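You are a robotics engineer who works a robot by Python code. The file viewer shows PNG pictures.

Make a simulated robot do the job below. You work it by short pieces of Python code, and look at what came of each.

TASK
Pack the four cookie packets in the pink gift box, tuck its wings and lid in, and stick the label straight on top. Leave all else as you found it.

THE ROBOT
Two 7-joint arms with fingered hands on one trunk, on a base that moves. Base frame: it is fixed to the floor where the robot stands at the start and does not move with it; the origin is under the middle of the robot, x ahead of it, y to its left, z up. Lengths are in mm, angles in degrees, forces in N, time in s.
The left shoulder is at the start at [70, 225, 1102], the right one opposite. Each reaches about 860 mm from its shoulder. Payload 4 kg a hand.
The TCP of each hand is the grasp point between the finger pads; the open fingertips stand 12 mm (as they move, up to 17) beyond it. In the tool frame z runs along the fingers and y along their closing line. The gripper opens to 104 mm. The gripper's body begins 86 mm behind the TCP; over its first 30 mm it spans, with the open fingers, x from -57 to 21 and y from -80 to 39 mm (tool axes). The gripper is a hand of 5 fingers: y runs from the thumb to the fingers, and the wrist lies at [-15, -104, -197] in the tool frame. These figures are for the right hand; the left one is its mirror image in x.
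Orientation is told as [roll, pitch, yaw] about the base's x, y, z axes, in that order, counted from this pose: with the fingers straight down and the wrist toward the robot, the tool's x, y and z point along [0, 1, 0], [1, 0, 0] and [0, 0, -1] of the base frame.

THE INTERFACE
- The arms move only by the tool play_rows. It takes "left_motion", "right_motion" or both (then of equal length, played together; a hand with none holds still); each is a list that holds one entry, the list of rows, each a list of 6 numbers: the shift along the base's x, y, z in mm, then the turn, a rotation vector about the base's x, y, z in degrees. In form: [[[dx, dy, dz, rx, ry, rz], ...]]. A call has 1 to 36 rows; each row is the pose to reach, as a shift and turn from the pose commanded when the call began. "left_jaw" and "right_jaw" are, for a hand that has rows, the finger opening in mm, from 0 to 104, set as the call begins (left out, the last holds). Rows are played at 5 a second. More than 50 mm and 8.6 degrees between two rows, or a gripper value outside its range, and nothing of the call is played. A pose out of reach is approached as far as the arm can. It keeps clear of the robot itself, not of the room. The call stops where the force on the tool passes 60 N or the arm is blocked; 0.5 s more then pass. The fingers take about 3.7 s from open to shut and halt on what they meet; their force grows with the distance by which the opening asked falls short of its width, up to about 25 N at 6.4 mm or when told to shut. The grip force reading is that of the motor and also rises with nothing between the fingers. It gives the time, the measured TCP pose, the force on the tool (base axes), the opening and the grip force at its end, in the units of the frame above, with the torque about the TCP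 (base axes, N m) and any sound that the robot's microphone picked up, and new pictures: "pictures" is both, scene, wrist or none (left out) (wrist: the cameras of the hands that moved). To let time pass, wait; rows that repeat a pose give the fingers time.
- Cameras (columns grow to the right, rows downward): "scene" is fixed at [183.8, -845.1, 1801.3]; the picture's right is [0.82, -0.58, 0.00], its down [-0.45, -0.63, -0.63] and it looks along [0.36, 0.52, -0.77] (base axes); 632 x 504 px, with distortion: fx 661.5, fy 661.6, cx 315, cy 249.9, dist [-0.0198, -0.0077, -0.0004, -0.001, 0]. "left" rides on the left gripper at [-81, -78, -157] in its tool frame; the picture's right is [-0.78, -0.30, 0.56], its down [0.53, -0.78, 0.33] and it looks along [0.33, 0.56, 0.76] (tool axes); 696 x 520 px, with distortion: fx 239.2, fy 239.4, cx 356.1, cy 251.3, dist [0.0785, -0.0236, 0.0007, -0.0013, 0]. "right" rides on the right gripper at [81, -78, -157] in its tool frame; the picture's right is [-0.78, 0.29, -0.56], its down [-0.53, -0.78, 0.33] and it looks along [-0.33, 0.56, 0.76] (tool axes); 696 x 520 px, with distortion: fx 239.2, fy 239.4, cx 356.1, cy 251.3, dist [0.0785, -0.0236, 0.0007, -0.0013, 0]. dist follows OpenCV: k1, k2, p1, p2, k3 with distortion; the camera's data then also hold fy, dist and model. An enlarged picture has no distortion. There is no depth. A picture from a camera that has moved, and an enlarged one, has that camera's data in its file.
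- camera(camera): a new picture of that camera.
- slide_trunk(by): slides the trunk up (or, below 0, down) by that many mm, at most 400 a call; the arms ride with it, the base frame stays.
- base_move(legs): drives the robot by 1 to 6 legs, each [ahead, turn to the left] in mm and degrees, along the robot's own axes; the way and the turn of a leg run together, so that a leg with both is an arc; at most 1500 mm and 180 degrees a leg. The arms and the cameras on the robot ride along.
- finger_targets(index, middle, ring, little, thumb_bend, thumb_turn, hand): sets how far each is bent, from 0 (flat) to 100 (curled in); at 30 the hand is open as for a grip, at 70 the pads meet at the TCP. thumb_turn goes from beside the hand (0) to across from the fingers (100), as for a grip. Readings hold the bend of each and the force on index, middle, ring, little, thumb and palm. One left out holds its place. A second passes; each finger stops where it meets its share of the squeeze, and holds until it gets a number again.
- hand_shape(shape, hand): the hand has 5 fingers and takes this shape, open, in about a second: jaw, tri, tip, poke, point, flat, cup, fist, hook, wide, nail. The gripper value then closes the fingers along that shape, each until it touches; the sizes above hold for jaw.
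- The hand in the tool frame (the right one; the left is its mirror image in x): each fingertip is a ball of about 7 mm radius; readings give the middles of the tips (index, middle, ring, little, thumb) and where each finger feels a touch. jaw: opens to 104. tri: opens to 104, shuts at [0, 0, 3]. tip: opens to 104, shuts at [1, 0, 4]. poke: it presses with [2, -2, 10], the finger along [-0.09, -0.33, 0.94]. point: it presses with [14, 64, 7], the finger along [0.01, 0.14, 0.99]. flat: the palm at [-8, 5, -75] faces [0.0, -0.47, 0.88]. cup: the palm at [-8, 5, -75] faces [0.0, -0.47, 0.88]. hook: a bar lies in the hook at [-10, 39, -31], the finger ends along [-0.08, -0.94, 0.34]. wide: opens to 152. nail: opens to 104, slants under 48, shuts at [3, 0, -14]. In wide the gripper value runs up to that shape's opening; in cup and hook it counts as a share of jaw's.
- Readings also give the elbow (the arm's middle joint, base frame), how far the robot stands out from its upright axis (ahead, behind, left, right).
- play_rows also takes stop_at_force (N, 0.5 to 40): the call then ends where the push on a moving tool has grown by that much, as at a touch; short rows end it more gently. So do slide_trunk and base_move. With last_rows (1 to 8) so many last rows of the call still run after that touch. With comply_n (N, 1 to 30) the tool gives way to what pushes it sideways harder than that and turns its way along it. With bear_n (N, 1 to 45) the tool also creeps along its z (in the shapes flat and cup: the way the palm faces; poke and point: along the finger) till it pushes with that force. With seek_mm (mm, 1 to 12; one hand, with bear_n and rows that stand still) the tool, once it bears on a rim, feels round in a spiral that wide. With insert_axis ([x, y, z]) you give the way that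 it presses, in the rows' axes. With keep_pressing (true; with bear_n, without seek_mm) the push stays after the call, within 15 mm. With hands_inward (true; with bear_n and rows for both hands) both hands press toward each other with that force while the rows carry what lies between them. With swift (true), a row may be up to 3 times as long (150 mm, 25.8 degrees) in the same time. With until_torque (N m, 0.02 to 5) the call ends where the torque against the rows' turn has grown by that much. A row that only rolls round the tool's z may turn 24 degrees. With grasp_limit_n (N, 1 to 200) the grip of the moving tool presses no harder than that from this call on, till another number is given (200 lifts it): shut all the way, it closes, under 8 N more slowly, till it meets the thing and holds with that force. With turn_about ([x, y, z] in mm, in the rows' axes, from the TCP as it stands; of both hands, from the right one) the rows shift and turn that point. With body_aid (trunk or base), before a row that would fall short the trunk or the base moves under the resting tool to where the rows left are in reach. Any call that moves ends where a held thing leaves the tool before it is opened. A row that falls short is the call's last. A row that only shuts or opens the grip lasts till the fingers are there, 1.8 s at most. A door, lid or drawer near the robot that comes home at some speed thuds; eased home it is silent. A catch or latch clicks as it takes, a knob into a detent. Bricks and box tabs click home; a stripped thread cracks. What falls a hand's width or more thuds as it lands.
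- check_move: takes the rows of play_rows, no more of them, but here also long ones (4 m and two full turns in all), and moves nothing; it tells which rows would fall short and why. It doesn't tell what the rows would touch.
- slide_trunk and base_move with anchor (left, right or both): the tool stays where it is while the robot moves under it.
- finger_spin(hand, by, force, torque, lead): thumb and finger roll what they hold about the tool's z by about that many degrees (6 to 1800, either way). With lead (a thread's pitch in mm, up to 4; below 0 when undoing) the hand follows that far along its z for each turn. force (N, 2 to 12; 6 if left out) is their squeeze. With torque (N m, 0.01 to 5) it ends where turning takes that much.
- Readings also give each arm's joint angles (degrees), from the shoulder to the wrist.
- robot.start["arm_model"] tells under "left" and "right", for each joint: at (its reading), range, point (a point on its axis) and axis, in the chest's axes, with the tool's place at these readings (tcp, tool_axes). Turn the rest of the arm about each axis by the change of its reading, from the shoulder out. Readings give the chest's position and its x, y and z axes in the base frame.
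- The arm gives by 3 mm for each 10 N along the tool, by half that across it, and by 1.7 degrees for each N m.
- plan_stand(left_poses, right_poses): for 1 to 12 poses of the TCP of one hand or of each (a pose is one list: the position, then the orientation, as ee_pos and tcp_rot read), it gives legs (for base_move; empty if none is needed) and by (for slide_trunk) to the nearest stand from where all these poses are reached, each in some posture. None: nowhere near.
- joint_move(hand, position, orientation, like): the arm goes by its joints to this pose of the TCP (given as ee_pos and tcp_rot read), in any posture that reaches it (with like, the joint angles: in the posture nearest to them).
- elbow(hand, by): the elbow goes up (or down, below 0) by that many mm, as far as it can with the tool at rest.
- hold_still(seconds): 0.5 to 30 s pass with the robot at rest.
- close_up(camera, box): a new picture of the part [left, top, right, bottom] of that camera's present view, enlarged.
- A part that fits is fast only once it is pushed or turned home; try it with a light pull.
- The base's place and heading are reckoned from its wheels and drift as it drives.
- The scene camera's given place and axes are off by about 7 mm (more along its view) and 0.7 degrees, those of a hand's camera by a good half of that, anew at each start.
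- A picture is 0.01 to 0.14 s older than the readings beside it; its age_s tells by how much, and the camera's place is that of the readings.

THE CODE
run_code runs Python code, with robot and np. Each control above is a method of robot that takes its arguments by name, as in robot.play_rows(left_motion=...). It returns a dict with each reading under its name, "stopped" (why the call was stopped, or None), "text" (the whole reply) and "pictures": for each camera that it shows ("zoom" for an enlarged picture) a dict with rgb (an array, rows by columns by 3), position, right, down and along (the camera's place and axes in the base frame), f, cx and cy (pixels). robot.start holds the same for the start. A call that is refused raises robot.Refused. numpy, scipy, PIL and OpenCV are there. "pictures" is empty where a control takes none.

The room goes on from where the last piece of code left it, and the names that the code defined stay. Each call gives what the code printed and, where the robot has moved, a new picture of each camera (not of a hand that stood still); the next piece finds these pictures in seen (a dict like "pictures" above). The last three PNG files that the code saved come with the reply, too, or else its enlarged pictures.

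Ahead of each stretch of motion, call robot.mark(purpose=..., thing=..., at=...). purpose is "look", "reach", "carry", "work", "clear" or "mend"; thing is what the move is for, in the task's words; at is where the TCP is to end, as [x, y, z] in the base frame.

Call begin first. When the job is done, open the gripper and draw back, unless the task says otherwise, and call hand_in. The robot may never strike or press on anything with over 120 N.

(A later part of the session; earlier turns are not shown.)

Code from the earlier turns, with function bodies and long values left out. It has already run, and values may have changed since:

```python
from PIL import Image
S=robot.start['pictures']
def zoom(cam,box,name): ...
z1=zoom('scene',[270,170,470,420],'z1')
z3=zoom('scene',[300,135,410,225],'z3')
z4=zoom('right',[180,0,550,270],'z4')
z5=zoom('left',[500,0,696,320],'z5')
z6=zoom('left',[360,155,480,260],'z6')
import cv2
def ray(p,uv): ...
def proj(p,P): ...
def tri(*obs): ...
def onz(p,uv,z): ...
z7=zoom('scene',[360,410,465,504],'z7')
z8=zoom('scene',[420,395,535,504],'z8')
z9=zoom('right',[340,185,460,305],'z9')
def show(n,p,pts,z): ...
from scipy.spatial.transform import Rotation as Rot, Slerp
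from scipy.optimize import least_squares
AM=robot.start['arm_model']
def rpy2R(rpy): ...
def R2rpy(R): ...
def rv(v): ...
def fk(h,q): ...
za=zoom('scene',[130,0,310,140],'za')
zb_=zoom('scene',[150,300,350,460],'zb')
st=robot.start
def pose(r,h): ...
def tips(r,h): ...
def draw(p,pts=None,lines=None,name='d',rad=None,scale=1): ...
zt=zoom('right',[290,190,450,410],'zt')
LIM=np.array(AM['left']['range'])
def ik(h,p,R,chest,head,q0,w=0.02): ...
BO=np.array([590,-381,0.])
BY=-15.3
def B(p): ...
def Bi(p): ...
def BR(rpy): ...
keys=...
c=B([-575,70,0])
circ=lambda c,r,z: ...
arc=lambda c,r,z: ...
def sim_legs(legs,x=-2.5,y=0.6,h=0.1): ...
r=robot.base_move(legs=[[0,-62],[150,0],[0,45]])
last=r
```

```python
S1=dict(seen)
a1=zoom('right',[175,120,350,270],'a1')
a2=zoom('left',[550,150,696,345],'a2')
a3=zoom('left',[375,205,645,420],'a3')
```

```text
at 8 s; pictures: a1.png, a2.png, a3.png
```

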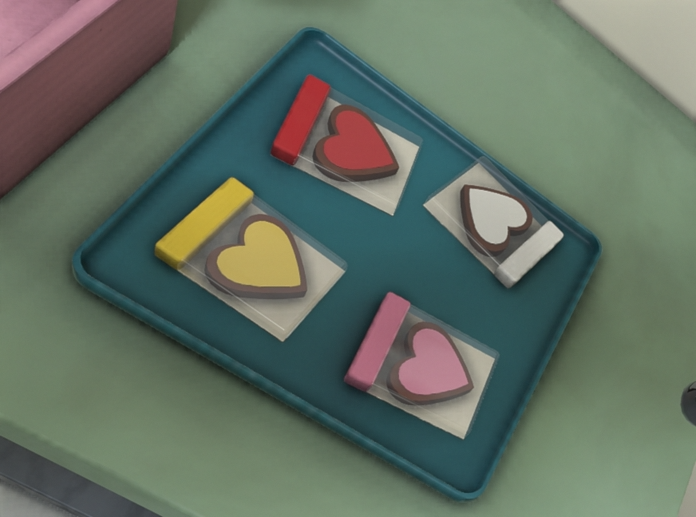

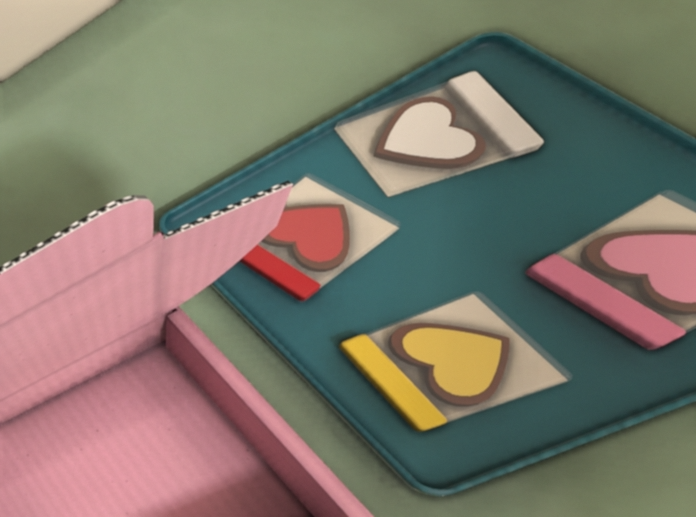

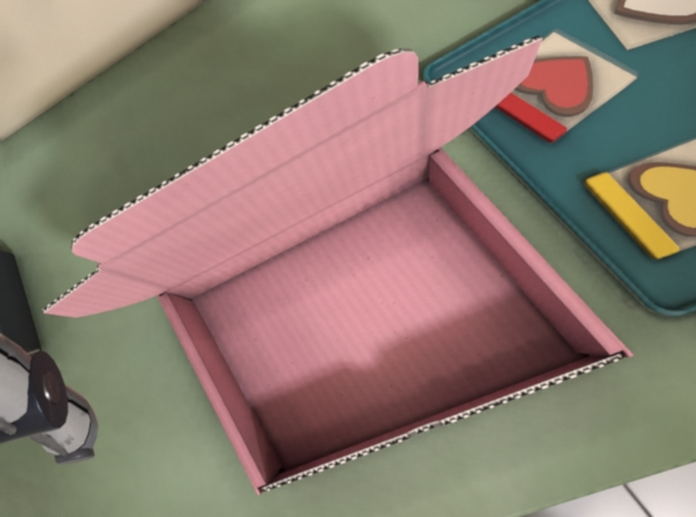

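```python
a4=zoom('right',[0,0,270,200],'a4')
a5=zoom('scene',[275,240,460,415],'a5')
a6=zoom('scene',[305,30,445,150],'a6');draw(a6,tips(last,'left'),name='a6',rad=7)
```

```text
at 8 s; pictures: a4.png, a5.png, a6.png
```

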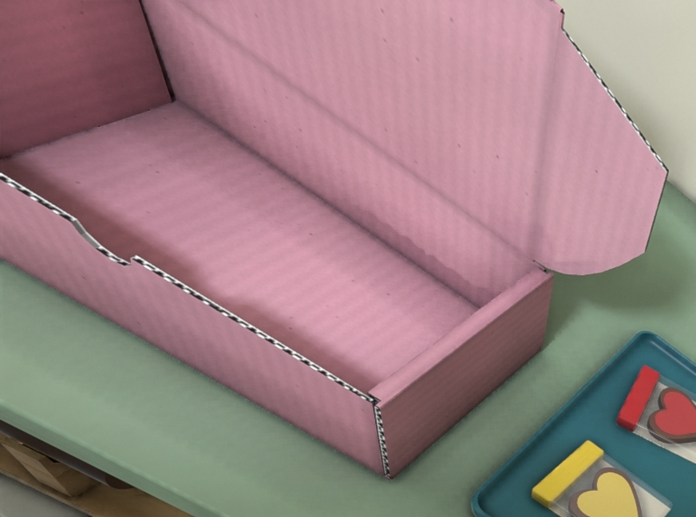

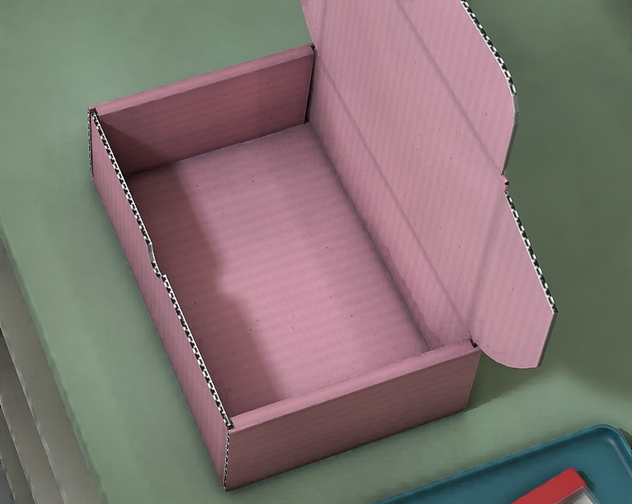

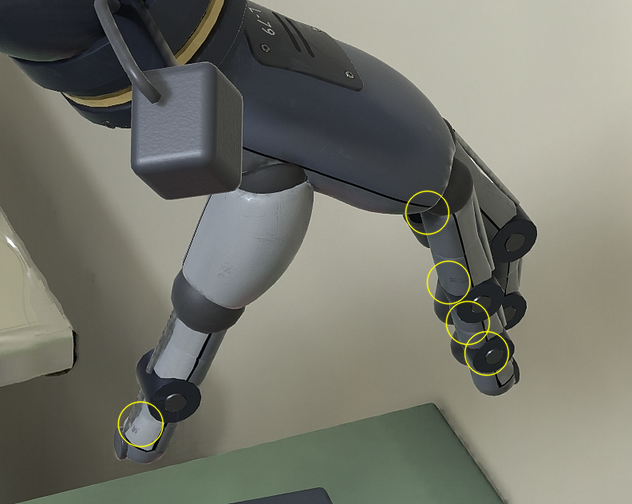

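```python
OBS=[]  # (pic,cam,stand,viewid,{name:uv})
def add(p,cam,stand,vid,d): OBS.append((p,cam,stand,vid,d))
add(z1,'scene',0,'s',dict(lidR=(443,266),lidL=(327,70),wRt=(479,358),wRl=(468,398),wLt=(294,43)))
add(a5,'scene',0,'s',dict(FLt=(90,109),FRt=(229,431),FRb=(226,491),BRb=(470,409),BLi=(310,122),BRt=(480,350),notchR=(164,275)))
add(z3,'scene',0,'s',dict(l1=(96,178),l2=(142,292),l3=(385,242),l4=(333,132),lh=(245,207),barR=(224,318),barL=(146,129)))
add(z7,'scene',0,'s',dict(yc1=(188,361),yc2=(376,306),yt=(274,288),yn=(233,186)))
add(z8,'scene',0,'s',dict(rc1=(211,288),rc2=(341,204),rt=(264,210),rn=(202,136),wc1=(278,296),wt=(378,307),wn=(404,400)))
add(z4,'right',0,'r0',dict(FLt=(36,124),FRt=(325,429),BRt=(410,329),FRb=(275,467),FLb=(31,220),BLi=(189,179),lidR=(563,181),wRt=(577,291),wRl=(512,336),notchR=(206,305)))
add(z9,'right',0,'r0',dict(yc2=(384,371),yt=(355,391),yn=(304,331)))
add(z5,'left',0,'l0',dict(FLt=(544,464),FLb=(517,484),lidL=(492,136),wLt=(361,234)))
add(z6,'left',0,'l0',dict(l1=(260,453),l2=(425,408),l3=(385,191),l4=(235,246),lh=(321,316),barR=(471,330),barL=(206,407)))
add(a1,'right',1,'r1',dict(yc1=(285,341),yc2=(345,270),yt=(301,285),yn=(244,246),rc1=(393,214),rc2=(419,146),rt=(395,165),rn=(339,137),wc1=(423,205),wt=(467,188),wn=(506,229),pc1=(463,438),pc2=(495,359),pt=(467,383),pn=(418,356)))
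add(a4,'right',1,'r1',dict(FRt=(378,405),FRb=(389,478),BRb=(544,346),BRt=(553,273),BLi=(175,100),lidR=(562,9),wRt=(668,169),wRl=(644,252),notchR=(134,257)))
add(a2,'left',1,'l1',dict(yc1=(568,380),yc2=(473,294),yt=(503,340),yn=(438,366),rc1=(398,228),rc2=(306,177),rt=(342,209),rn=(295,243),wc1=(389,195),wt=(384,149),wn=(449,126),pc2=(661,194),pn=(645,275)))
add(a3,'left',1,'l1',dict(FLt=(258,492),FRt=(632,355),BLi=(192,298),wRt=(542,39),wLt=(44,311),lidR=(423,83),lidL=(99,266)))
KN=[(a6,'scene',0,'s',tips(last,'left')[0],(492,374)),(a6,'scene',0,'s',tips(last,'left')[4],(142,441))]
def corr(p,cam,stand,vid,C):
    q=dict(p);M=np.array([p['right'],p['down'],p['along']],float).T;pos=np.array(p['position'],float)
    c=C[cam]+(C['v'].get(vid,0) if cam!='scene' else 0)
    pos=pos+M@c[:3];M=M@cv2.Rodrigues(np.radians(c[3:]))[0]
    if stand==0:
        o=C['odo'];Rz=cv2.Rodrigues(np.radians([0,0,o[2]]))[0];pos=Rz@pos+[o[0],o[1],0];M=Rz@M
    q['position']=pos;q['right'],q['down'],q['along']=M.T
    return q
def BA():
    names=sorted({n for o in OBS for n in o[4]});names=[n for n in names if len({o[3] for o in OBS if n in o[4]})>1]
    X0=np.array([tri(*[(o[0],o[4][n]) for o in OBS if n in o[4]])[0] for n in names])
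    vids=sorted({o[3] for o in OBS if o[1]!='scene'});nv=len(vids)
    def un(x): return dict(scene=x[:6],left=x[6:12],right=x[12:18],odo=x[18:21],v={v:x[21+6*i:27+6*i] for i,v in enumerate(vids)}),x[21+6*nv:].reshape(-1,3)
    sig=np.r_[[5,5,8,.5,.5,.5],[2.5,2.5,4,.3,.3,.3]*2,[4,4,.5],[.5,.5,.5,.08,.08,.08]*nv]
    def f(x):
        C,X=un(x);res=[x[:21+6*nv]/sig]
        for p,cam,s,v,d in OBS:
            q=corr(p,cam,s,v,C);ns=[n for n in d if n in names]
            if not ns: continue
            P=X[[names.index(n) for n in ns]]
            dep=(P-q['position'])@q['along']
            sg=np.sqrt(1.0+(0.5*q['f']/dep)**2)
            res.append(((proj(q,P)-np.array([d[n] for n in ns]))/sg[:,None]).ravel())
        for p,cam,s,v,P,uv in KN:
            q=corr(p,cam,s,v,C);res.append((proj(q,P)[0]-uv)*((P-q['position'])@q['along'])/q['f']/1.5)
        return np.concatenate(res)
    s=least_squares(f,np.r_[np.zeros(21+6*nv),X0.ravel()],loss='soft_l1',f_scale=2)
    C,X=un(s.x);print('rms',np.sqrt(np.mean(s.fun[21+6*nv:]**2)))
    return C,dict(zip(names,X))
CAL,PT=BA()
with np.printoptions(precision=2): print(CAL)
for n,P in PT.items(): print(n,P,Bi(P))
```

```text
rms 0.5358787424268124
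{'scene': array([ 0.79,  3.71, -0.49,  0.34, -0.01, -0.53]), 'left': array([ 0.22,  0.61,  4.78, -0.2 ,  0.22,  0.1 ]), 'right': array([ 0.95, -0.52, -5.58,  0.04,  0.25,  0.03]), 'odo': array([ 0.13, -1.13,  0.5 ]), 'v': {'l0': array([-0.03,  0.09,  0.13,  0.01, -0.02,  0.02]), 'l1': array([ 0.04, -0.06, -0.07, -0.02,  0.04, -0.02]), 'r0': array([ 0.18,  0.  , -0.09,  0.  ,  0.02, -0.02]), 'r1': array([-0.14, -0.02,  0.02,  0.  , -0.  ,  0.02])}}
BLi [ 691.1 -291.3  808.5] [ 73.8 113.2 808.5]
BRb [ 642.2 -509.5  809.5] [  84.3 -110.2  809.5]
BRt [ 640.3 -507.6  877.5] [  81.9 -108.8  877.5]
FLb [ 551.3 -248.2  807.3] [-72.4 117.9 807.3]
FLt [ 551.6 -246.7  876.8] [-72.5 119.4 876.8]
FRb [ 495.3 -471.7  809.1] [ -67.5 -112.5  809.1]
FRt [ 495.1 -471.3  879. ] [ -67.7 -112.2  879. ]
barL [777.4 -30.8 879.3] [ 88.4 387.2 879.3]
barR [ 745.  -124.6  878.3] [ 81.8 288.2 878.3]
l1 [748.4 -40.9 878. ] [ 63.  369.8 878. ]
l2 [728.5 -98.4 878.6] [ 59.  309.1 878.6]
l3 [ 813.3 -127.4  880.3] [148.5 303.6 880.3]
l4 [833.4 -70.1 879.4] [152.7 364.1 879.4]
lh [783.  -84.6 879.6] [107.9 336.8 879.6]
lidL [ 692.  -294.  1021.8] [  75.4  110.9 1021.8]
lidR [ 642.1 -495.1 1021.8] [  80.3  -96.3 1021.8]
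notchR [ 521.9 -370.   876.3] [-68.6  -7.4 876.3]
pc2 [ 534.4 -718.2  810.2] [  35.4 -339.9  810.2]
pn [ 512.7 -672.2  817.1] [   2.3 -301.3  817.1]
rc1 [ 601.2 -639.9  810.1] [  79.2 -246.8  810.1]
rc2 [ 658.  -642.9  810.7] [ 134.7 -234.7  810.7]
rn [ 631.9 -599.   816.4] [  97.9 -199.2  816.4]
rt [ 629.4 -631.7  819.2] [ 104.2 -231.4  819.2]
wLt [ 706.5 -233.8  993.1] [ 73.6 172.7 993.1]
wRl [ 626.7 -556.   941.2] [  81.6 -159.1  941.2]
wRt [ 626.4 -554.9  994.2] [  81.  -158.1  994.2]
wc1 [ 617.7 -655.   810.6] [  99.  -257.   810.6]
wn [ 624.3 -705.7  817.3] [ 118.8 -304.1  817.3]
wt [ 639.3 -677.4  817.3] [ 125.8 -272.8  817.3]
yc1 [ 496.7 -607.1  810.5] [ -30.3 -242.7  810.5]
yc2 [ 551.5 -624.6  810.3] [  27.1 -245.2  810.3]
yn [ 536.1 -575.6  819.2] [  -0.7 -201.9  819.2]
yt [ 527.1 -606.1  818.7] [  -1.2 -233.7  818.7]
at 8 s; pictures: none, as the robot has not moved
```

```python
BO=np.array([596.2,-378,0.]);BY=-14.15
def cc(p,cam,stand=None): return corr(p,cam,(0 if cam=='scene' else 1) if stand is None else stand,None,CAL)
def rect(p,o,eu,ev,ur,vr,s=3,grid=10,name=None):
    us=np.arange(ur[0],ur[1],1/s);vs=np.arange(vr[1],vr[0],-1/s)
    U,V=np.meshgrid(us,vs);P=B(np.array(o)+U.reshape(-1,1)*np.array(eu)+V.reshape(-1,1)*np.array(ev))
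    uv=proj(p,P).astype(np.float32).reshape(U.shape+(2,))
    im=cv2.remap(p['rgb'],uv[...,0],uv[...,1],cv2.INTER_CUBIC)
    if grid:
        g=im.copy()
        for u in range(int(np.ceil(ur[0]/grid))*grid,int(ur[1]),grid):
            x=int(round((u-ur[0])*s));cv2.line(g,(x,0),(x,im.shape[0]),(0,255,255) if u%(5*grid)==0 else (255,255,255),1)
        for v in range(int(np.ceil(vr[0]/grid))*grid,int(vr[1]),grid):
            y=int(round((vr[1]-v)*s));cv2.line(g,(0,y),(im.shape[1],y),(0,255,255) if v%(5*grid)==0 else (255,255,255),1)
        im=cv2.addWeighted(im,.72,g,.28,0)
        for u in range(int(np.ceil(ur[0]/grid/2))*grid*2,int(ur[1]),grid*2): cv2.putText(im,str(u),(int((u-ur[0])*s)+1,10),0,.35,(255,255,0),1)
        for v in range(int(np.ceil(vr[0]/grid/2))*grid*2,int(vr[1]),grid*2): cv2.putText(im,str(v),(0,int((vr[1]-v)*s)-1),0,.35,(255,255,0),1)
    if name: Image.fromarray(im).save(name+'.png')
    return im
for n in ['FLt','FRt','BRt','BLi','lidL','lidR','wLt','wRt','wRl','notchR','l1','l2','l3','l4','barL','barR']: print(n,Bi(PT[n]))
rect(cc(z4,'right',0),[72,0,0],[0,-1,0],[0,0,1],[-180,180],[860,1100],s=2.5,name='d1')
rect(cc(a1,'right'),[0,0,810.4],[0,-1,0],[1,0,0],[170,370],[-50,160],s=4,name='d2')
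_=rect(cc(a2,'left'),[0,0,821],[0,-1,0],[1,0,0],[170,370],[-50,160],s=4,name='d3')
```

```text
FLt [-75.4 116.4 876.8]
FRt [ -75.2 -115.2  879. ]
BRt [  74.5 -114.8  877.5]
BLi [ 70.8 107.3 808.5]
lidL [  72.4  104.9 1021.8]
lidR [  73.1 -102.3 1021.8]
wLt [ 71.7 166.8 993.1]
wRt [  72.5 -164.1  994.2]
wRl [  73.1 -165.1  941.2]
notchR [-74.  -10.4 876.3]
l1 [ 65.2 364.  878. ]
l2 [ 59.9 303.4 878.6]
l3 [149.2 296.1 880.3]
l4 [154.7 356.5 879.4]
barL [ 90.9 380.9 879.3]
barR [ 82.3 282.  878.3]
at 8 s; pictures: d1.png, d2.png, d3.png
```

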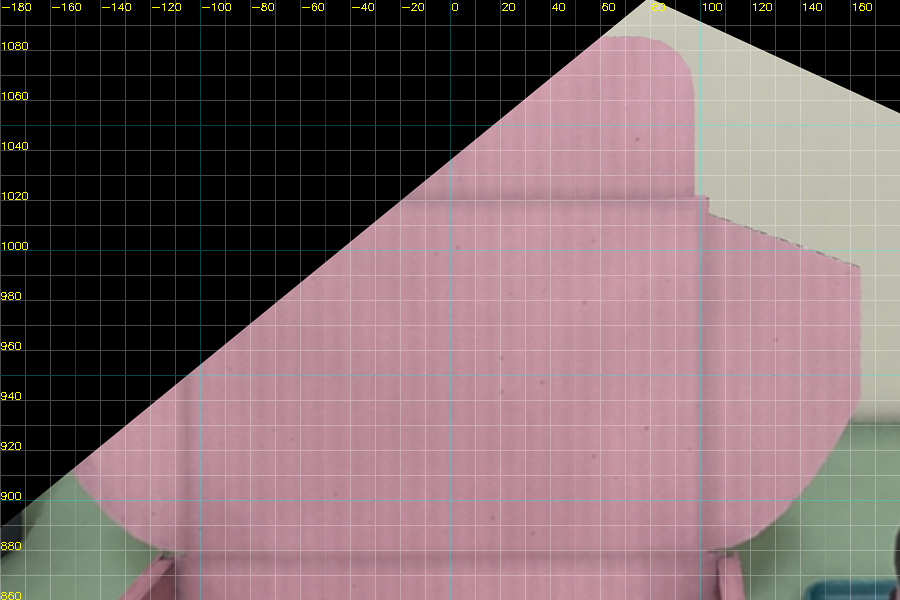

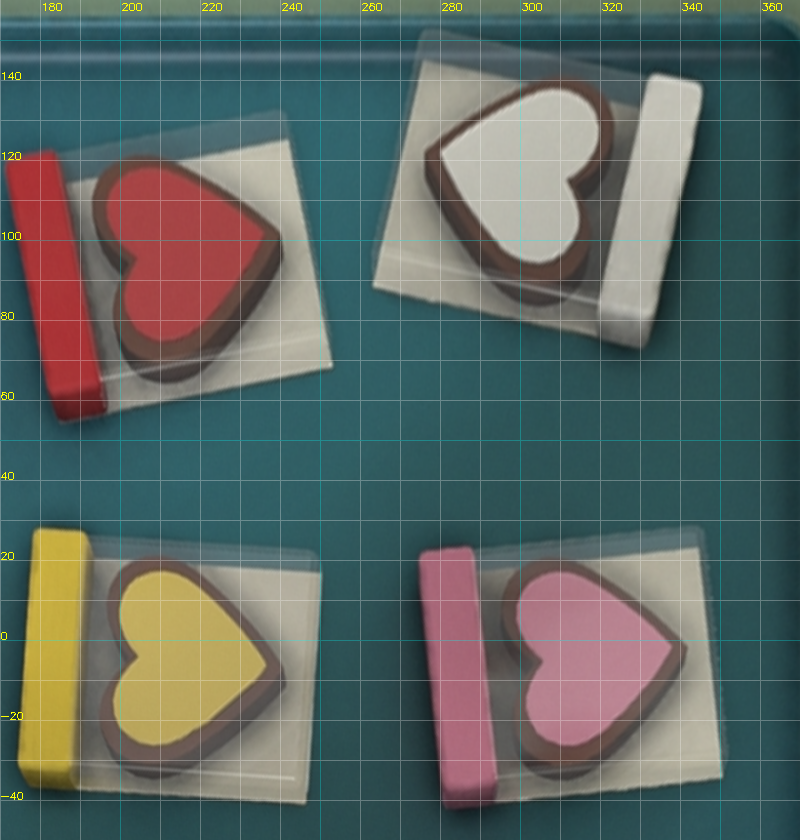

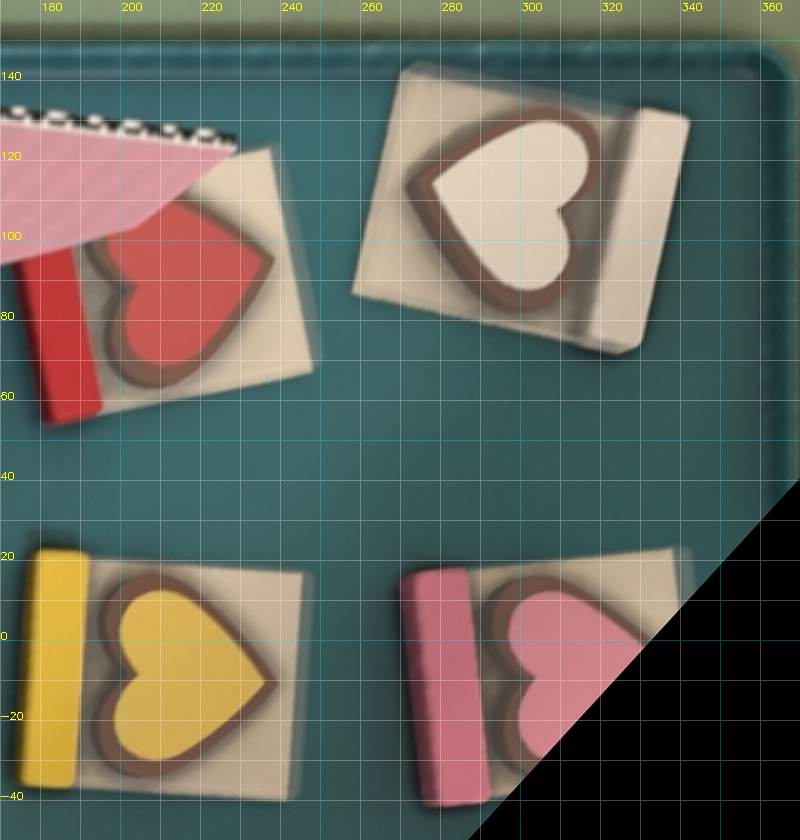

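```python
from scipy.interpolate import PchipInterpolator
def bpose(h,r=None):
    p,R=pose(r or last,h);return Bi(p),R2rpy(rv([0,0,-BY])@R)
CMD={h:pose(last,h) for h in ('left','right')}
def path(h,wps,n=None,step=40,dang=7.5,ease=True):
    # wps: list of (pos,rpy) in the box frame; smooth curve from the commanded pose
    P=[CMD[h][0]]+[B(w[0]) for w in wps];Rs=[CMD[h][1]]+[BR(w[1]) if np.ndim(w[1])==1 else rv([0,0,BY])@w[1] for w in wps]
    RR=Rot.from_matrix(Rs)
    d=[max(np.linalg.norm(P[i+1]-P[i])/step,np.degrees((RR[i+1]*RR[i].inv()).magnitude())/dang,1e-3) for i in range(len(wps))]
    s=np.r_[0,np.cumsum(d)]
    if n is None: n=int(np.ceil(s[-1]*(1.3 if ease else 1)))+(1 if ease else 0)
    u=np.arange(1,n+1)/n
    if ease: u=0.5*u+0.5*(3*u**2-2*u**3)
    t=np.clip(u*s[-1],0,s[-1])
    return list(zip(PchipInterpolator(s,np.array(P))(t),Slerp(s,RR)(t).as_matrix()))
def rows(h,pl):
    p0,R0_=CMD[h]
    return [[np.r_[p-p0,np.degrees(Rot.from_matrix(R@R0_.T).as_rotvec())].round(3).tolist() for p,R in pl]]
def rep(r=None,hs=('left','right')):
    r=r or last
    print('t',r['t'],'stopped',r['stopped'],{k:v for k,v in r.items() if k not in robot.start})
    for h in hs:
        p,e=bpose(h,r)
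        print(' ',h,p,e,'F',np.array(r[h+'_wrist_force'])@rv([0,0,BY]),'w',r[h+'_gripper_width'],'gf',r[h+'_grip_force'],'ff',r[h+'_finger forces'],'\n    q',r[h+'_joint angles'],'el',Bi(r[h+'_elbow']),'\n    tips',r[h+'_fingertips'])
def play(left=None,right=None,**kw):
    global last
    pls={h:v for h,v in (('left',left),('right',right)) if v is not None}
    n=max(len(v) for v in pls.values())
    pls={h:v+[v[-1]]*(n-len(v)) for h,v in pls.items()}
    last=robot.play_rows(**{h+'_motion':rows(h,v) for h,v in pls.items()},**kw)
    for h,v in pls.items():
        m=pose(last,h)
        CMD[h]=v[-1] if (not last['stopped'] and 'bear_n' not in kw and np.linalg.norm(m[0]-v[-1][0])<4) else m
    rep(last,list(pls))
    return last
def chk(left=None,right=None):
    pls={h:v for h,v in (('left',left),('right',right)) if v is not None}
    n=max(len(v) for v in pls.values())
    pls={h:v+[v[-1]]*(n-len(v)) for h,v in pls.items()}
    print(n,robot.check_move(**{h+'_motion':rows(h,v) for h,v in pls.items()})['text'])
def myik(h,p,r,q0=(30,35,0,80,0,0,0)):
    q,e,el=ik(h,B(p),BR(r) if np.ndim(r)==1 else rv([0,0,BY])@r,np.array(last['chest position']),last['robot x, y, heading'][2],q0)
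    print(h,np.array(p),q.round(),round(e,1),Bi(el).round());return q
rep()
for h,sg in (('left',1),('right',-1)):
    for p in ([10,215,975],[25,150,965],[-20,80,965]):
        myik(h,np.array(p)*[1,sg,1],[-85*sg,0,0])
myik('right',[109,-299,828],[0,0,-12.5]);myik('right',[-9,-306,828],[0,0,5])
PK=dict(yellow=(-9.5,-212,-3.6),red=(89.5,-211.5,11),pink=(-8.7,-311.5,5.3),white=(109.3,-303.5,-12.5))
def gp(n,z,off=5,dx=0):
    x,y,a=PK[n];return (np.array([x,y,z])+rv([0,0,a])@[dx,off,0],[0,0,a])
pr=path('right',[([-40,-230,920],[0,0,-3]),gp('yellow',858)],n=16)
plf=path('left',[([0,190,1150],[-40,0,0]),([0,225,1000],[-85,0,0])],n=16)
chk(plf,pr)
```

```text
t 8.4 stopped None {}
  left [  35.8   61.1 1232.2] [ 0.   0.  -0.9] F [-0.2 -0.9 -0.2] w 103.8 gf 0.0 ff [0.1, 0.0, 0.1, 0.0, 0.1, 0.0] 
    q [88.2, -3.1, -47.5, 74.1, 36.3, -111.0, 50.8] el [-164.9  304.5 1236.5] 
    tips [[-5.6, 58.0, 2.9], [11.0, 59.3, 3.4], [28.2, 60.1, -0.1], [42.3, 56.9, -18.7], [0.2, -59.0, 2.5]]
  right [-188.2 -363.7 1066.2] [ 0.1  0.  -0.8] F [-0.3 -0.2  0.6] w 103.8 gf 0.0 ff [0.1, 0.0, 0.0, 0.0, 0.0, 0.0] 
    q [-1.3, 146.6, -43.6, 123.4, 39.7, 10.2, 88.2] el [-478.  -303.5 1497.9] 
    tips [[5.8, 58.0, 3.4], [-11.6, 59.1, 4.6], [-28.6, 58.6, 0.0], [-42.9, 56.4, -18.0], [-0.5, -59.5, 2.0]]
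left [ 10 215 975] [ 13.  12.   1.  91.  87. -56.  17.] 0.0 [-400.  408.  921.]
left [ 25 150 965] [ 15.   6.  -4.  87.  81. -50.  17.] 0.0 [-386.  372.  920.]
left [-20  80 965] [ 11.   8. -18.  96.  75. -37.  26.] 0.0 [-413.  379.  912.]
right [  10 -215  975] [ 27.  20.  28.  63.  89. -88.   3.] 0.0 [-350. -236.  964.]
right [  25 -150  965] [ 24.  15.  22.  69.  89. -80.   5.] 0.0 [-357. -209.  949.]
right [-20 -80 965] [ 11.  15.  12.  88.  93. -67.  12.] 0.0 [-423. -204.  923.]
right [ 109 -299  828] [ 37.  22.  -4.  60.  17. -61.   4.] 0.0 [-301. -237.  999.]
right [  -9 -306  828] [ 15.  44. -10.  87.  46. -59.  -1.] 0.0 [-422. -339. 1004.]
16 every row is in reach
left fingertips at the last pose, as now bent (base frame): [[707.0, -175.0, 1006.0], [708.0, -175.0, 989.0], [710.0, -170.0, 972.0], [712.0, -150.0, 959.0], [594.0, -145.0, 1000.0]]
right fingertips at the last pose, as now bent (base frame): [[594.0, -588.0, 855.0], [589.0, -604.0, 854.0], [584.0, -621.0, 858.0], [578.0, -634.0, 877.0], [480.0, -558.0, 856.0]]
at 8 s; pictures: scene
```

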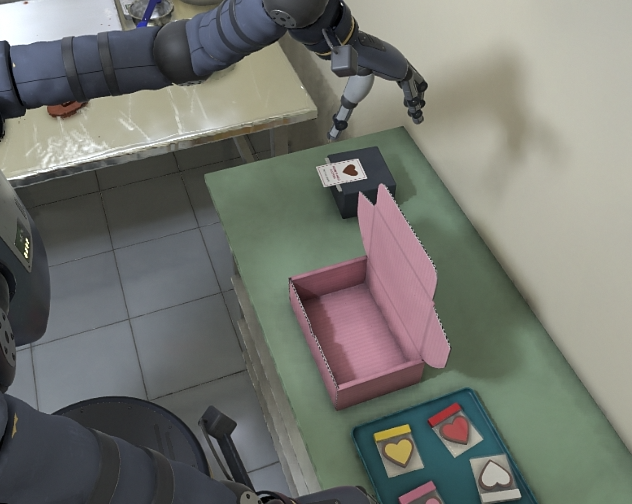

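```python
robot.mark(purpose='reach',thing='yellow cookie packet',at=B(gp('yellow',828)[0]).tolist())
r=play(plf,pr,right_jaw=72)
```

```text
t 12.7 stopped None {"left joints allow a turn about the tool's z of": [110.0, -170.0], "right joints allow a turn about the tool's z of": [0.0, -20.0]}
  left [  -0.6  226.2 1000.5] [-85.    0.   -0.1] F [ 0.4 -1.2  1.1] w 103.8 gf 0.0 ff [0.0, 0.0, 0.0, 0.0, 0.1, 0.0] 
    q [12.6, 25.3, -8.4, 96.2, 96.2, -45.1, 22.2] el [-405.   478.4  942.4] 
    tips [[-5.6, 58.0, 2.9], [11.0, 59.3, 3.4], [28.2, 60.1, -0.1], [42.3, 56.9, -18.7], [0.2, -59.0, 2.5]]
  right [ -10.2 -206.8  858.4] [-0.1  0.1 -3.6] F [ 0.2 -0.5 -0.4] w 71.0 gf 0.1 ff [0.0, 0.1, 0.1, 0.0, 0.0, 0.1] 
    q [-66.4, 144.2, 15.3, 101.5, 21.2, -24.8, 124.6] el [-249.9 -303.5 1322.3] 
    tips [[6.4, 42.1, 4.2], [-10.6, 43.1, 3.7], [-27.4, 44.2, -0.3], [-42.2, 44.8, -12.4], [0.5, -43.7, 3.7]]
at 13 s; pictures: scene, right, left
```

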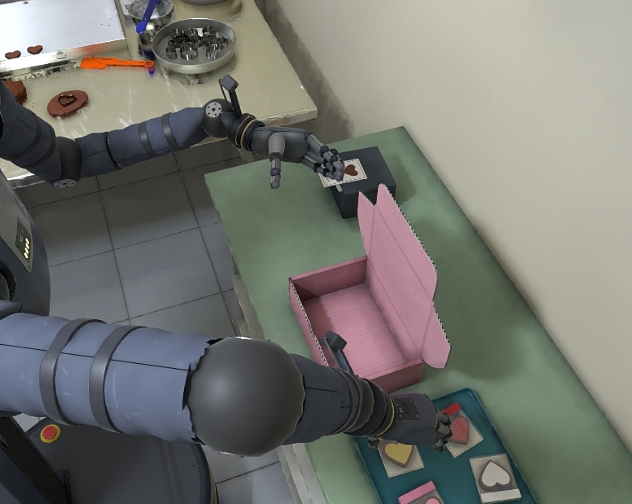

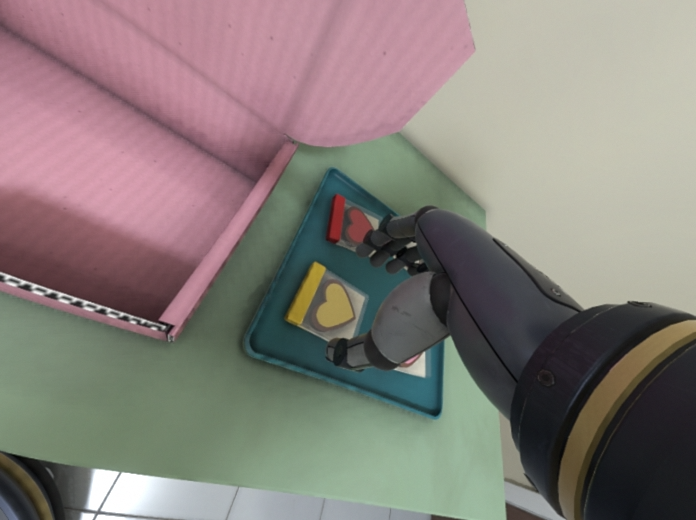

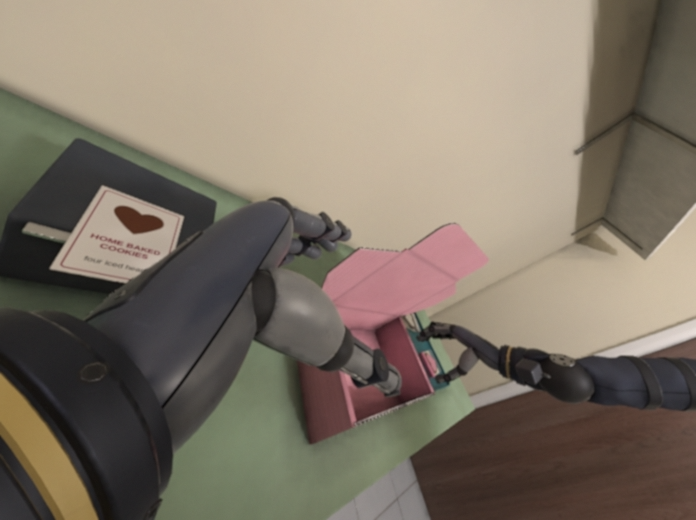

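```python
S2=dict(seen)
b1=zoom('right',[240,160,450,380],'b1')
b2=zoom('left',[0,125,230,300],'b2')
b3=zoom('left',[290,210,560,450],'b3')
def wfk(h,q):
    C=np.array(last['chest axes']).T;c=np.array(last['chest position']);p,R,pts=fk(h,q)
    return Bi(c+C@p),rv([0,0,-BY])@C@R,Bi(c+pts@C.T)
qc=np.array(last['right_joint angles']);print(wfk('right',qc)[0])
def jsim(qa,qb,h='right'):
    for u in np.linspace(0,1,11):
        p,R,pts=wfk(h,qa+(qb-qa)*u);print(round(u,1),p.round(),R2rpy(R).round(),'cam',(p+R@[81,-78,-157]).round(),'el',pts[3].round())
qb=myik('right',*gp('yellow',870),q0=(10,50,-20,100,40,-60,20))
jsim(qc,qb)
qa=myik('right',[-120,-330,950],[0,0,-4],qc)
qb=myik('right',[-20,-260,900],[0,0,-4],q0=(10,50,-20,100,40,-60,20))
jsim(qa,qb)
chk(right=path('right',[gp('yellow',822),([-5,-200,910],[0,0,0]),([-3,44,910],[0,0,0]),([-3,44,822],[0,0,0])]))
```

```text
[ -10.9 -207.3  857.6]
right [  -9.2 -207.   870. ] [ 21.  42. -23. 102.  30. -71.  29.] 0.0 [-397. -329. 1006.]
0.0 [ -11. -207.  858.] [-0.  0. -4.] cam [ -83. -121. 1015.] el [-248. -304. 1322.]
0.1 [   3. -306.  910.] [ -6.  -7. -10.] cam [ -76. -194. 1046.] el [-298. -349. 1339.]
0.2 [  -8. -390.  947.] [-10. -13. -16.] cam [ -82. -257. 1066.] el [-352. -386. 1339.]
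0.3 [ -36. -453.  964.] [-13. -16. -21.] cam [ -98. -306. 1073.] el [-404. -414. 1320.]
0.4 [ -68. -492.  959.] [-14. -16. -27.] cam [-115. -338. 1066.] el [-449. -433. 1286.]
0.5 [ -93. -503.  937.] [-13. -14. -30.] cam [-128. -350. 1049.] el [-481. -441. 1239.]
0.6 [-104. -487.  905.] [-12. -10. -31.] cam [-132. -339. 1026.] el [-497. -438. 1185.]
0.7 [ -98. -445.  874.] [ -9.  -6. -29.] cam [-126. -308. 1007.] el [-495. -425. 1129.]
0.8 [ -76. -381.  853.] [ -6.  -2. -24.] cam [-112. -258.  997.] el [-476. -402. 1076.]
0.9 [ -43. -299.  850.] [ -3.   0. -15.] cam [ -95. -193. 1003.] el [-441. -369. 1034.]
1.0 [  -8. -206.  870.] [ 0. -0. -3.] cam [ -81. -120. 1027.] el [-396. -329. 1006.]
right [-120 -330  950] [-27. 130. -19. 117.  10. -13. 120.] 0.0 [-395. -371. 1405.]
right [ -20 -260  900] [ 20.  50. -18. 103.  39. -70.  26.] 0.0 [-414. -362. 1034.]
0.0 [-119. -329.  950.] [ 0.  0. -4.] cam [-191. -243. 1107.] el [-394. -371. 1405.]
0.1 [ -99. -353.  960.] [-2. -7. -6.] cam [-185. -258. 1104.] el [-423. -396. 1379.]
0.2 [ -85. -376.  966.] [ -3. -12.  -9.] cam [-176. -270. 1098.] el [-449. -416. 1346.]
0.3 [ -76. -394.  966.] [ -5. -15. -12.] cam [-167. -278. 1090.] el [-468. -431. 1308.]
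0.4 [ -70. -405.  960.] [ -5. -16. -15.] cam [-157. -282. 1081.] el [-482. -439. 1267.]
0.5 [ -64. -408.  949.] [ -6. -16. -18.] cam [-146. -281. 1070.] el [-488. -441. 1223.]
0.6 [ -59. -399.  936.] [ -6. -14. -19.] cam [-134. -273. 1060.] el [-486. -437. 1179.]
0.7 [ -51. -380.  921.] [ -5. -11. -18.] cam [-122. -257. 1053.] el [-477. -427. 1137.]
0.8 [ -42. -349.  908.] [ -4.  -7. -16.] cam [-110. -235. 1048.] el [-462. -411. 1097.]
0.9 [ -31. -308.  901.] [ -2.  -3. -11.] cam [ -99. -206. 1050.] el [-440. -389. 1063.]
1.0 [ -19. -259.  900.] [ 0. -0. -4.] cam [ -92. -173. 1057.] el [-413. -362. 1034.]
16 right hand would fall short: row 1, 2, 3, 9, 10, 11, 12, 13, 14, 15, 16 (row 1: joint 1, 2 at its end (1 is at the shoulder); short by 19.0 mm and 0.0 degrees; another posture of the arm reaches the last pose; with body_aid the robot looks for a place from which the rows are in reach)
right fingertips at the last pose, as now bent (base frame): [[647.0, -339.0, 818.0], [643.0, -355.0, 818.0], [640.0, -371.0, 822.0], [637.0, -386.0, 835.0], [561.0, -323.0, 819.0]]
at 13 s; pictures: scene, b1.png, b2.png, b3.png
```

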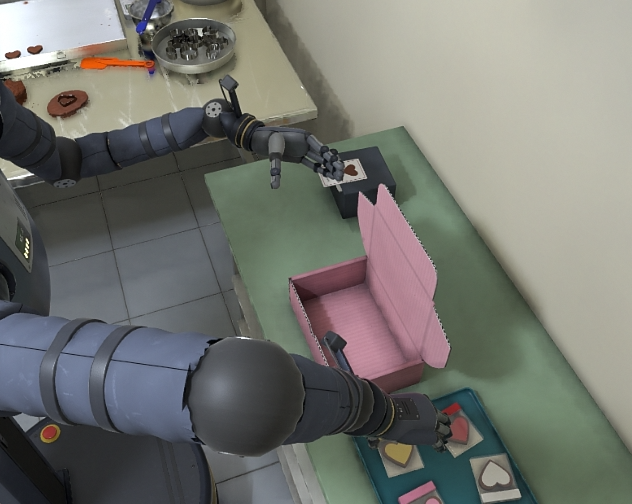

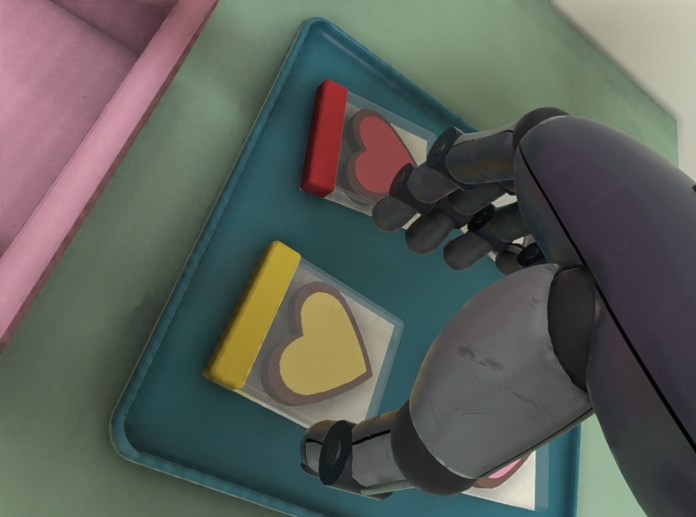

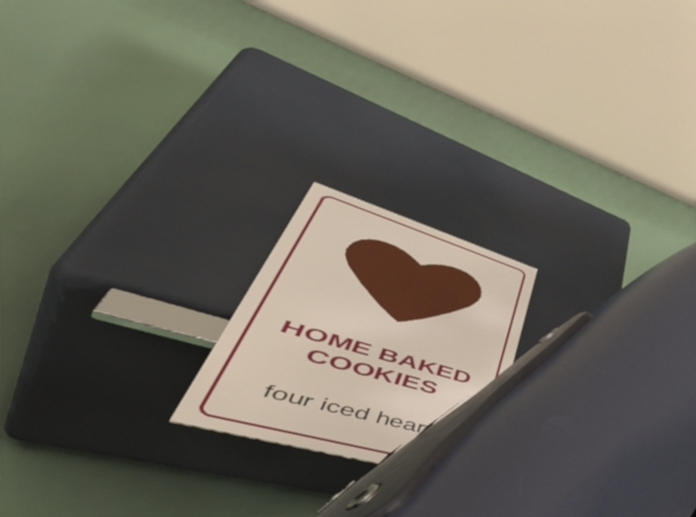

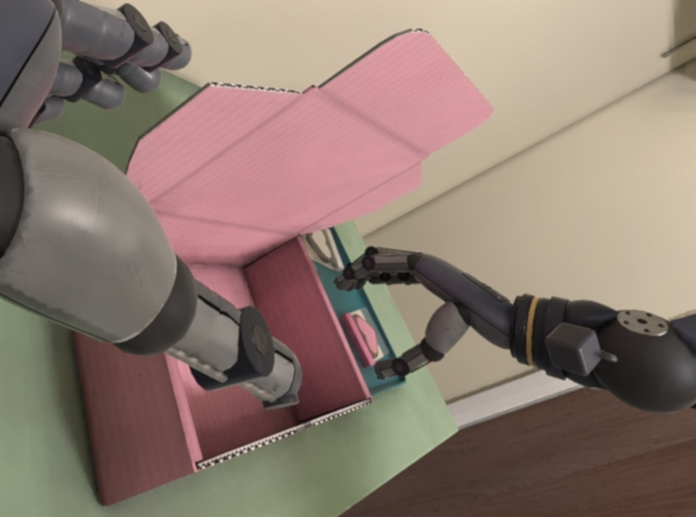

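```python
robot.mark(purpose='mend',thing='right arm posture, for the yellow cookie packet',at=B([-25,-262,900]).tolist())
r=play(right=path('right',[([-115,-330,950],[0,0,-4])]))
tp=B([-25,-262,900]);tR=BR([0,0,-4])
last=robot.joint_move(hand='right',position=tp.tolist(),orientation=R2rpy(tR).tolist(),like=[20,50,-18,103,39,-70,26]);rep(last,['right'])
CMD['right']=(tp,tR)
if not last['stopped'] and np.linalg.norm(pose(last,'right')[0]-tp)<4:
    robot.mark(purpose='reach',thing='yellow cookie packet',at=B(gp('yellow',823)[0]).tolist())
    r=play(right=path('right',[gp('yellow',865,off=0),gp('yellow',838)]))
```

```text
t 14.7 stopped None {"right joints allow a turn about the tool's z of": [160.0, -360.0]}
  right [-115.  -329.   950.7] [-0.1 -0.2 -4.2] F [-0.1 -0.2 -0.1] w 71.0 gf 0.0 ff [0.1, 0.1, 0.1, 0.0, 0.0, 0.0] 
    q [-27.0, 127.7, -17.8, 116.9, 18.0, -13.6, 110.7] el [-397.9 -376.5 1401.2] 
    tips [[6.4, 42.1, 4.2], [-10.6, 43.1, 3.7], [-27.4, 44.2, -0.3], [-42.2, 44.8, -12.4], [0.5, -43.7, 3.7]]
t 18.5 stopped None {}
  right [ -25.9 -262.9  899. ] [-0.2  0.  -3.9] F [-0.5 -0.1  0.2] w 71.0 gf 0.1 ff [0.1, 0.0, 0.1, 0.1, 0.0, 0.1] 
    q [18.0, 51.1, -16.6, 104.5, 39.1, -69.8, 26.2] el [-421.3 -364.7 1034.5] 
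    tips [[6.4, 42.1, 4.2], [-10.6, 43.1, 3.7], [-27.4, 44.2, -0.3], [-42.2, 44.8, -12.4], [0.5, -43.7, 3.7]]
t 19.6 stopped None {"right joints allow a turn about the tool's z of": [190.0, -180.0]}
  right [  -9.1 -205.4  837.4] [-0.3  0.  -4. ] F [-0.4 -0.1 -0.5] w 71.0 gf 0.1 ff [0.0, 0.0, 0.1, 0.0, 0.0, 0.0] 
    q [19.0, 41.4, -23.9, 99.5, 27.7, -66.6, 29.6] el [-405.1 -325.2  998.7] 
    tips [[6.4, 42.1, 4.2], [-10.6, 43.1, 3.7], [-27.4, 44.2, -0.3], [-42.2, 44.8, -12.4], [0.5, -43.7, 3.7]]
at 20 s; pictures: scene, right
```

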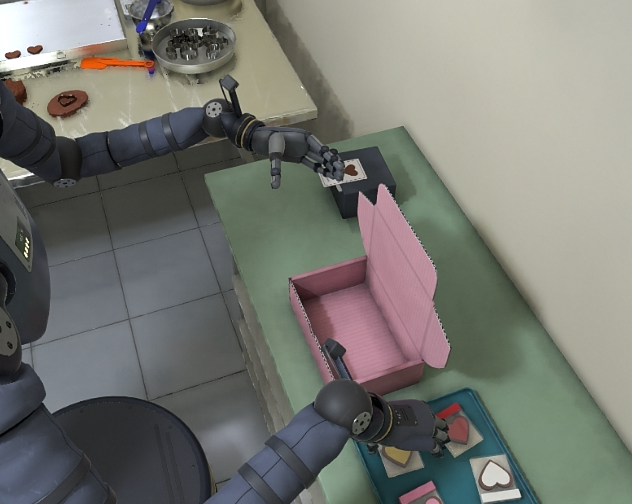

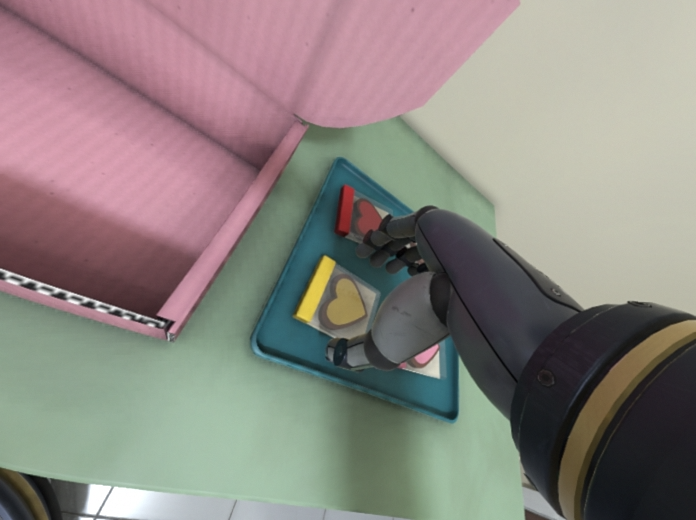

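```python
c1=zoom('right',[280,200,440,380],'c1')
def pkbox(x,y,a,z0=810.4,h=11):
    c=np.array([[29,36,0],[-29,36,0],[-29,-36,0],[29,-36,0],[29,36,0]])@rv([0,0,a]).T+[x,y,z0]
    return [B(c),B(c+[0,0,h])]
draw(cc(c1,'right'),tips(last,'right'),pkbox(*PK['yellow'])+pkbox(*PK['red']),name='c1d',rad=7)
c2=zoom('left',[405,300,565,410],'c2')
_=rect(cc(c2,'left'),[0,-205,0],[1,0,0],[0,0,1],[-160,90],[810,1080],s=3,name='c2')
```

```text
at 20 s; pictures: c1.png, c1d.png, c2.png
```

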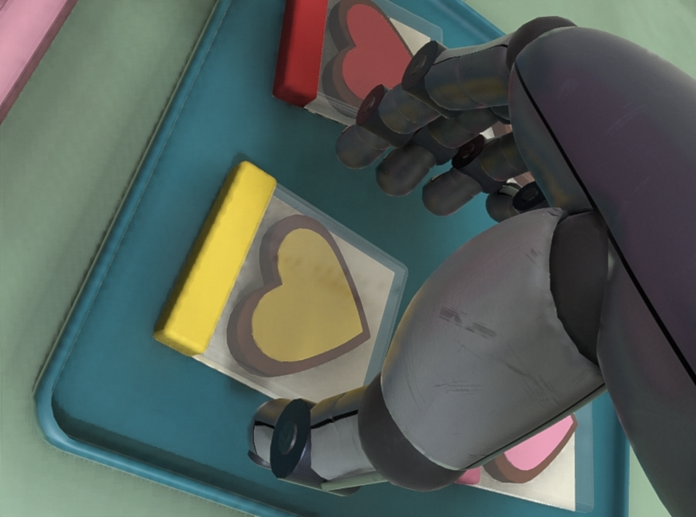

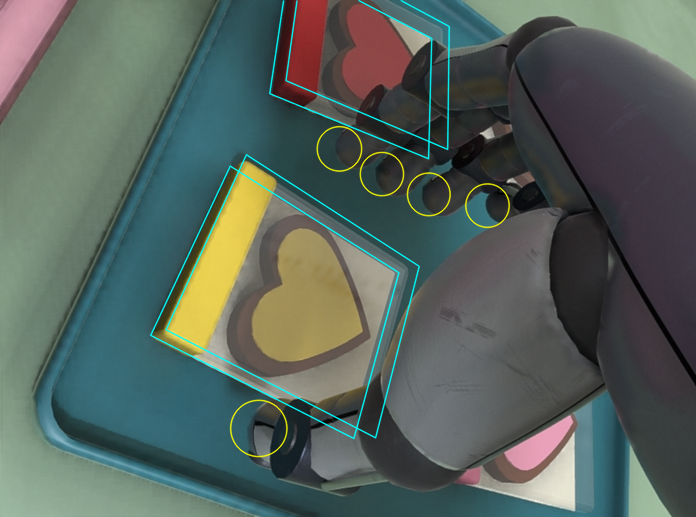

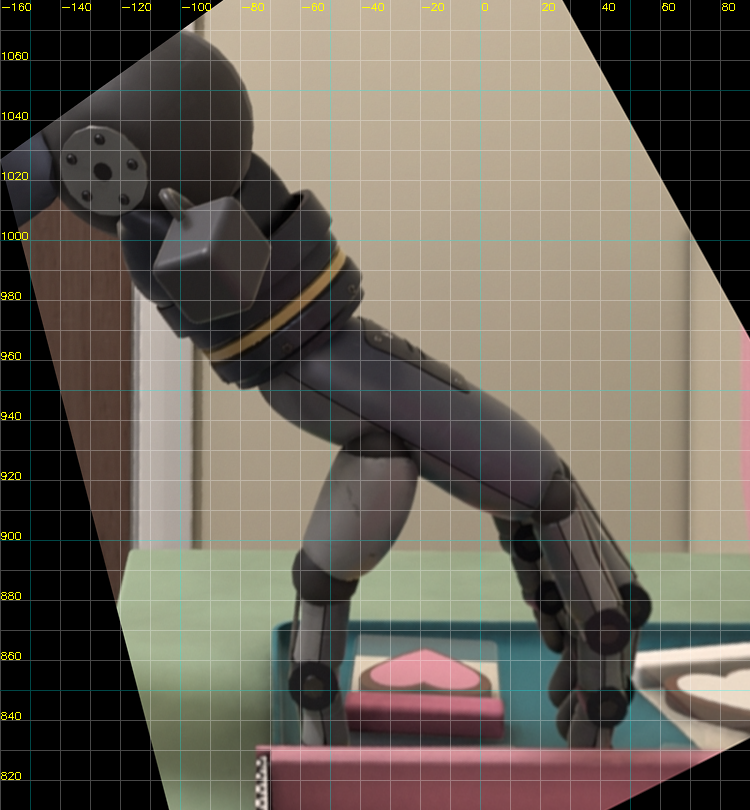

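```python
T=tips(last,'right')
KN+= [(c1,'right',1,'r3',T[0],(356,149)),(c1,'right',1,'r3',T[1],(397,174)),(c1,'right',1,'r3',T[2],(443,195)),(c1,'right',1,'r3',T[4],(275,428))]
add(c1,'right',1,'r3',dict(yt=(362,332),yn=(282,287),yc2=(393,273)))
add(b1,'right',1,'r2',dict(yt=(365,372),yn=(303,335),yc2=(394,324),rn=(360,146)))
add(b2,'left',1,'l2',dict(l1=(170,421),l4=(316,182),l3=(537,269),lh=(399,322),barL=(92,313)))
add(b3,'left',1,'l2',dict(FLt=(196,470),FLb=(103,506),FRt=(371,402),wLt=(208,84),lidL=(317,87),lidR=(424,161)))
add(S2['right'],'right',1,'r2',dict(FRt=(172,339),wRt=(475,47)))
KN+=[(b3,'left',1,'l2',tips(last,'left')[4],(272,373)),(b3,'left',1,'l2',tips(last,'left')[0],(172,52)),(b3,'left',1,'l2',tips(last,'left')[1],(142,74)),(b3,'left',1,'l2',tips(last,'left')[2],(106,91))]
CAL,PT=BA()
with np.printoptions(precision=2): print({k:v for k,v in CAL.items() if k!='v'})
for n,P in PT.items(): print(n,Bi(P))
r=play(right=path('right',[gp('yellow',819)],n=6,ease=False),stop_at_force=2)
```

```text
rms 0.6799568524495939
{'scene': array([ 1.02,  5.16, -0.97,  0.32, -0.02, -0.49]), 'left': array([ 1.37,  1.7 ,  9.24, -0.25,  0.17,  0.15]), 'right': array([-2.71, -0.06, -1.04, -0.07,  0.09,  0.14]), 'odo': array([1.13, 0.21, 0.47])}
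BLi [ 73.  111.  801.1]
BRb [  79.1 -113.5  801.1]
BRt [  76.7 -112.3  869.7]
FLb [-74.4 118.  801.1]
FLt [-74.2 118.9 872.1]
FRb [ -73.8 -112.8  801.4]
FRt [ -74.  -112.9  871.8]
barL [ 92.6 384.5 873.9]
barR [ 83.9 285.  873.5]
l1 [ 66.5 366.5 874.3]
l2 [ 61.4 306.4 874. ]
l3 [151.4 299.3 875. ]
l4 [156.1 358.9 875.4]
lh [110.8 332.6 875.6]
lidL [  73.7  107.6 1017.6]
lidR [  75.3 -100.1 1014.6]
notchR [-72.7  -7.5 869.4]
pc2 [  25.3 -343.7  801.2]
pn [  -7.3 -304.1  808.4]
rc1 [  71.2 -250.9  801.3]
rc2 [ 127.4 -239.9  801.9]
rn [  91.4 -203.2  807.7]
rt [  96.7 -236.   810.5]
wLt [ 74.  170.  987.5]
wRl [  75.4 -163.   933.7]
wRt [  74.8 -162.   987. ]
wc1 [  91.  -261.6  801.7]
wn [ 110.  -309.4  808.3]
wt [ 117.6 -278.1  808.4]
yc1 [ -38.9 -244.6  802. ]
yc2 [  18.7 -248.3  801.9]
yn [  -8.2 -204.1  810.8]
yt [  -9.6 -236.   810.2]
t 21.4 stopped None {"right joints allow a turn about the tool's z of": [180.0, -170.0]}
  right [  -9.6 -206.5  819.4] [-0.2 -0.1 -3.7] F [ 0.4 -0.2  0.3] w 71.0 gf 0.0 ff [0.0, 0.0, 0.1, 0.1, 0.0, 0.1] 
    q [18.0, 40.5, -24.4, 97.3, 26.5, -63.8, 29.3] el [-406.  -318.9  993. ] 
    tips [[6.4, 42.1, 4.2], [-10.6, 43.1, 3.7], [-27.4, 44.2, -0.3], [-42.2, 44.8, -12.4], [0.5, -43.7, 3.7]]
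at 21 s; pictures: scene, right
```

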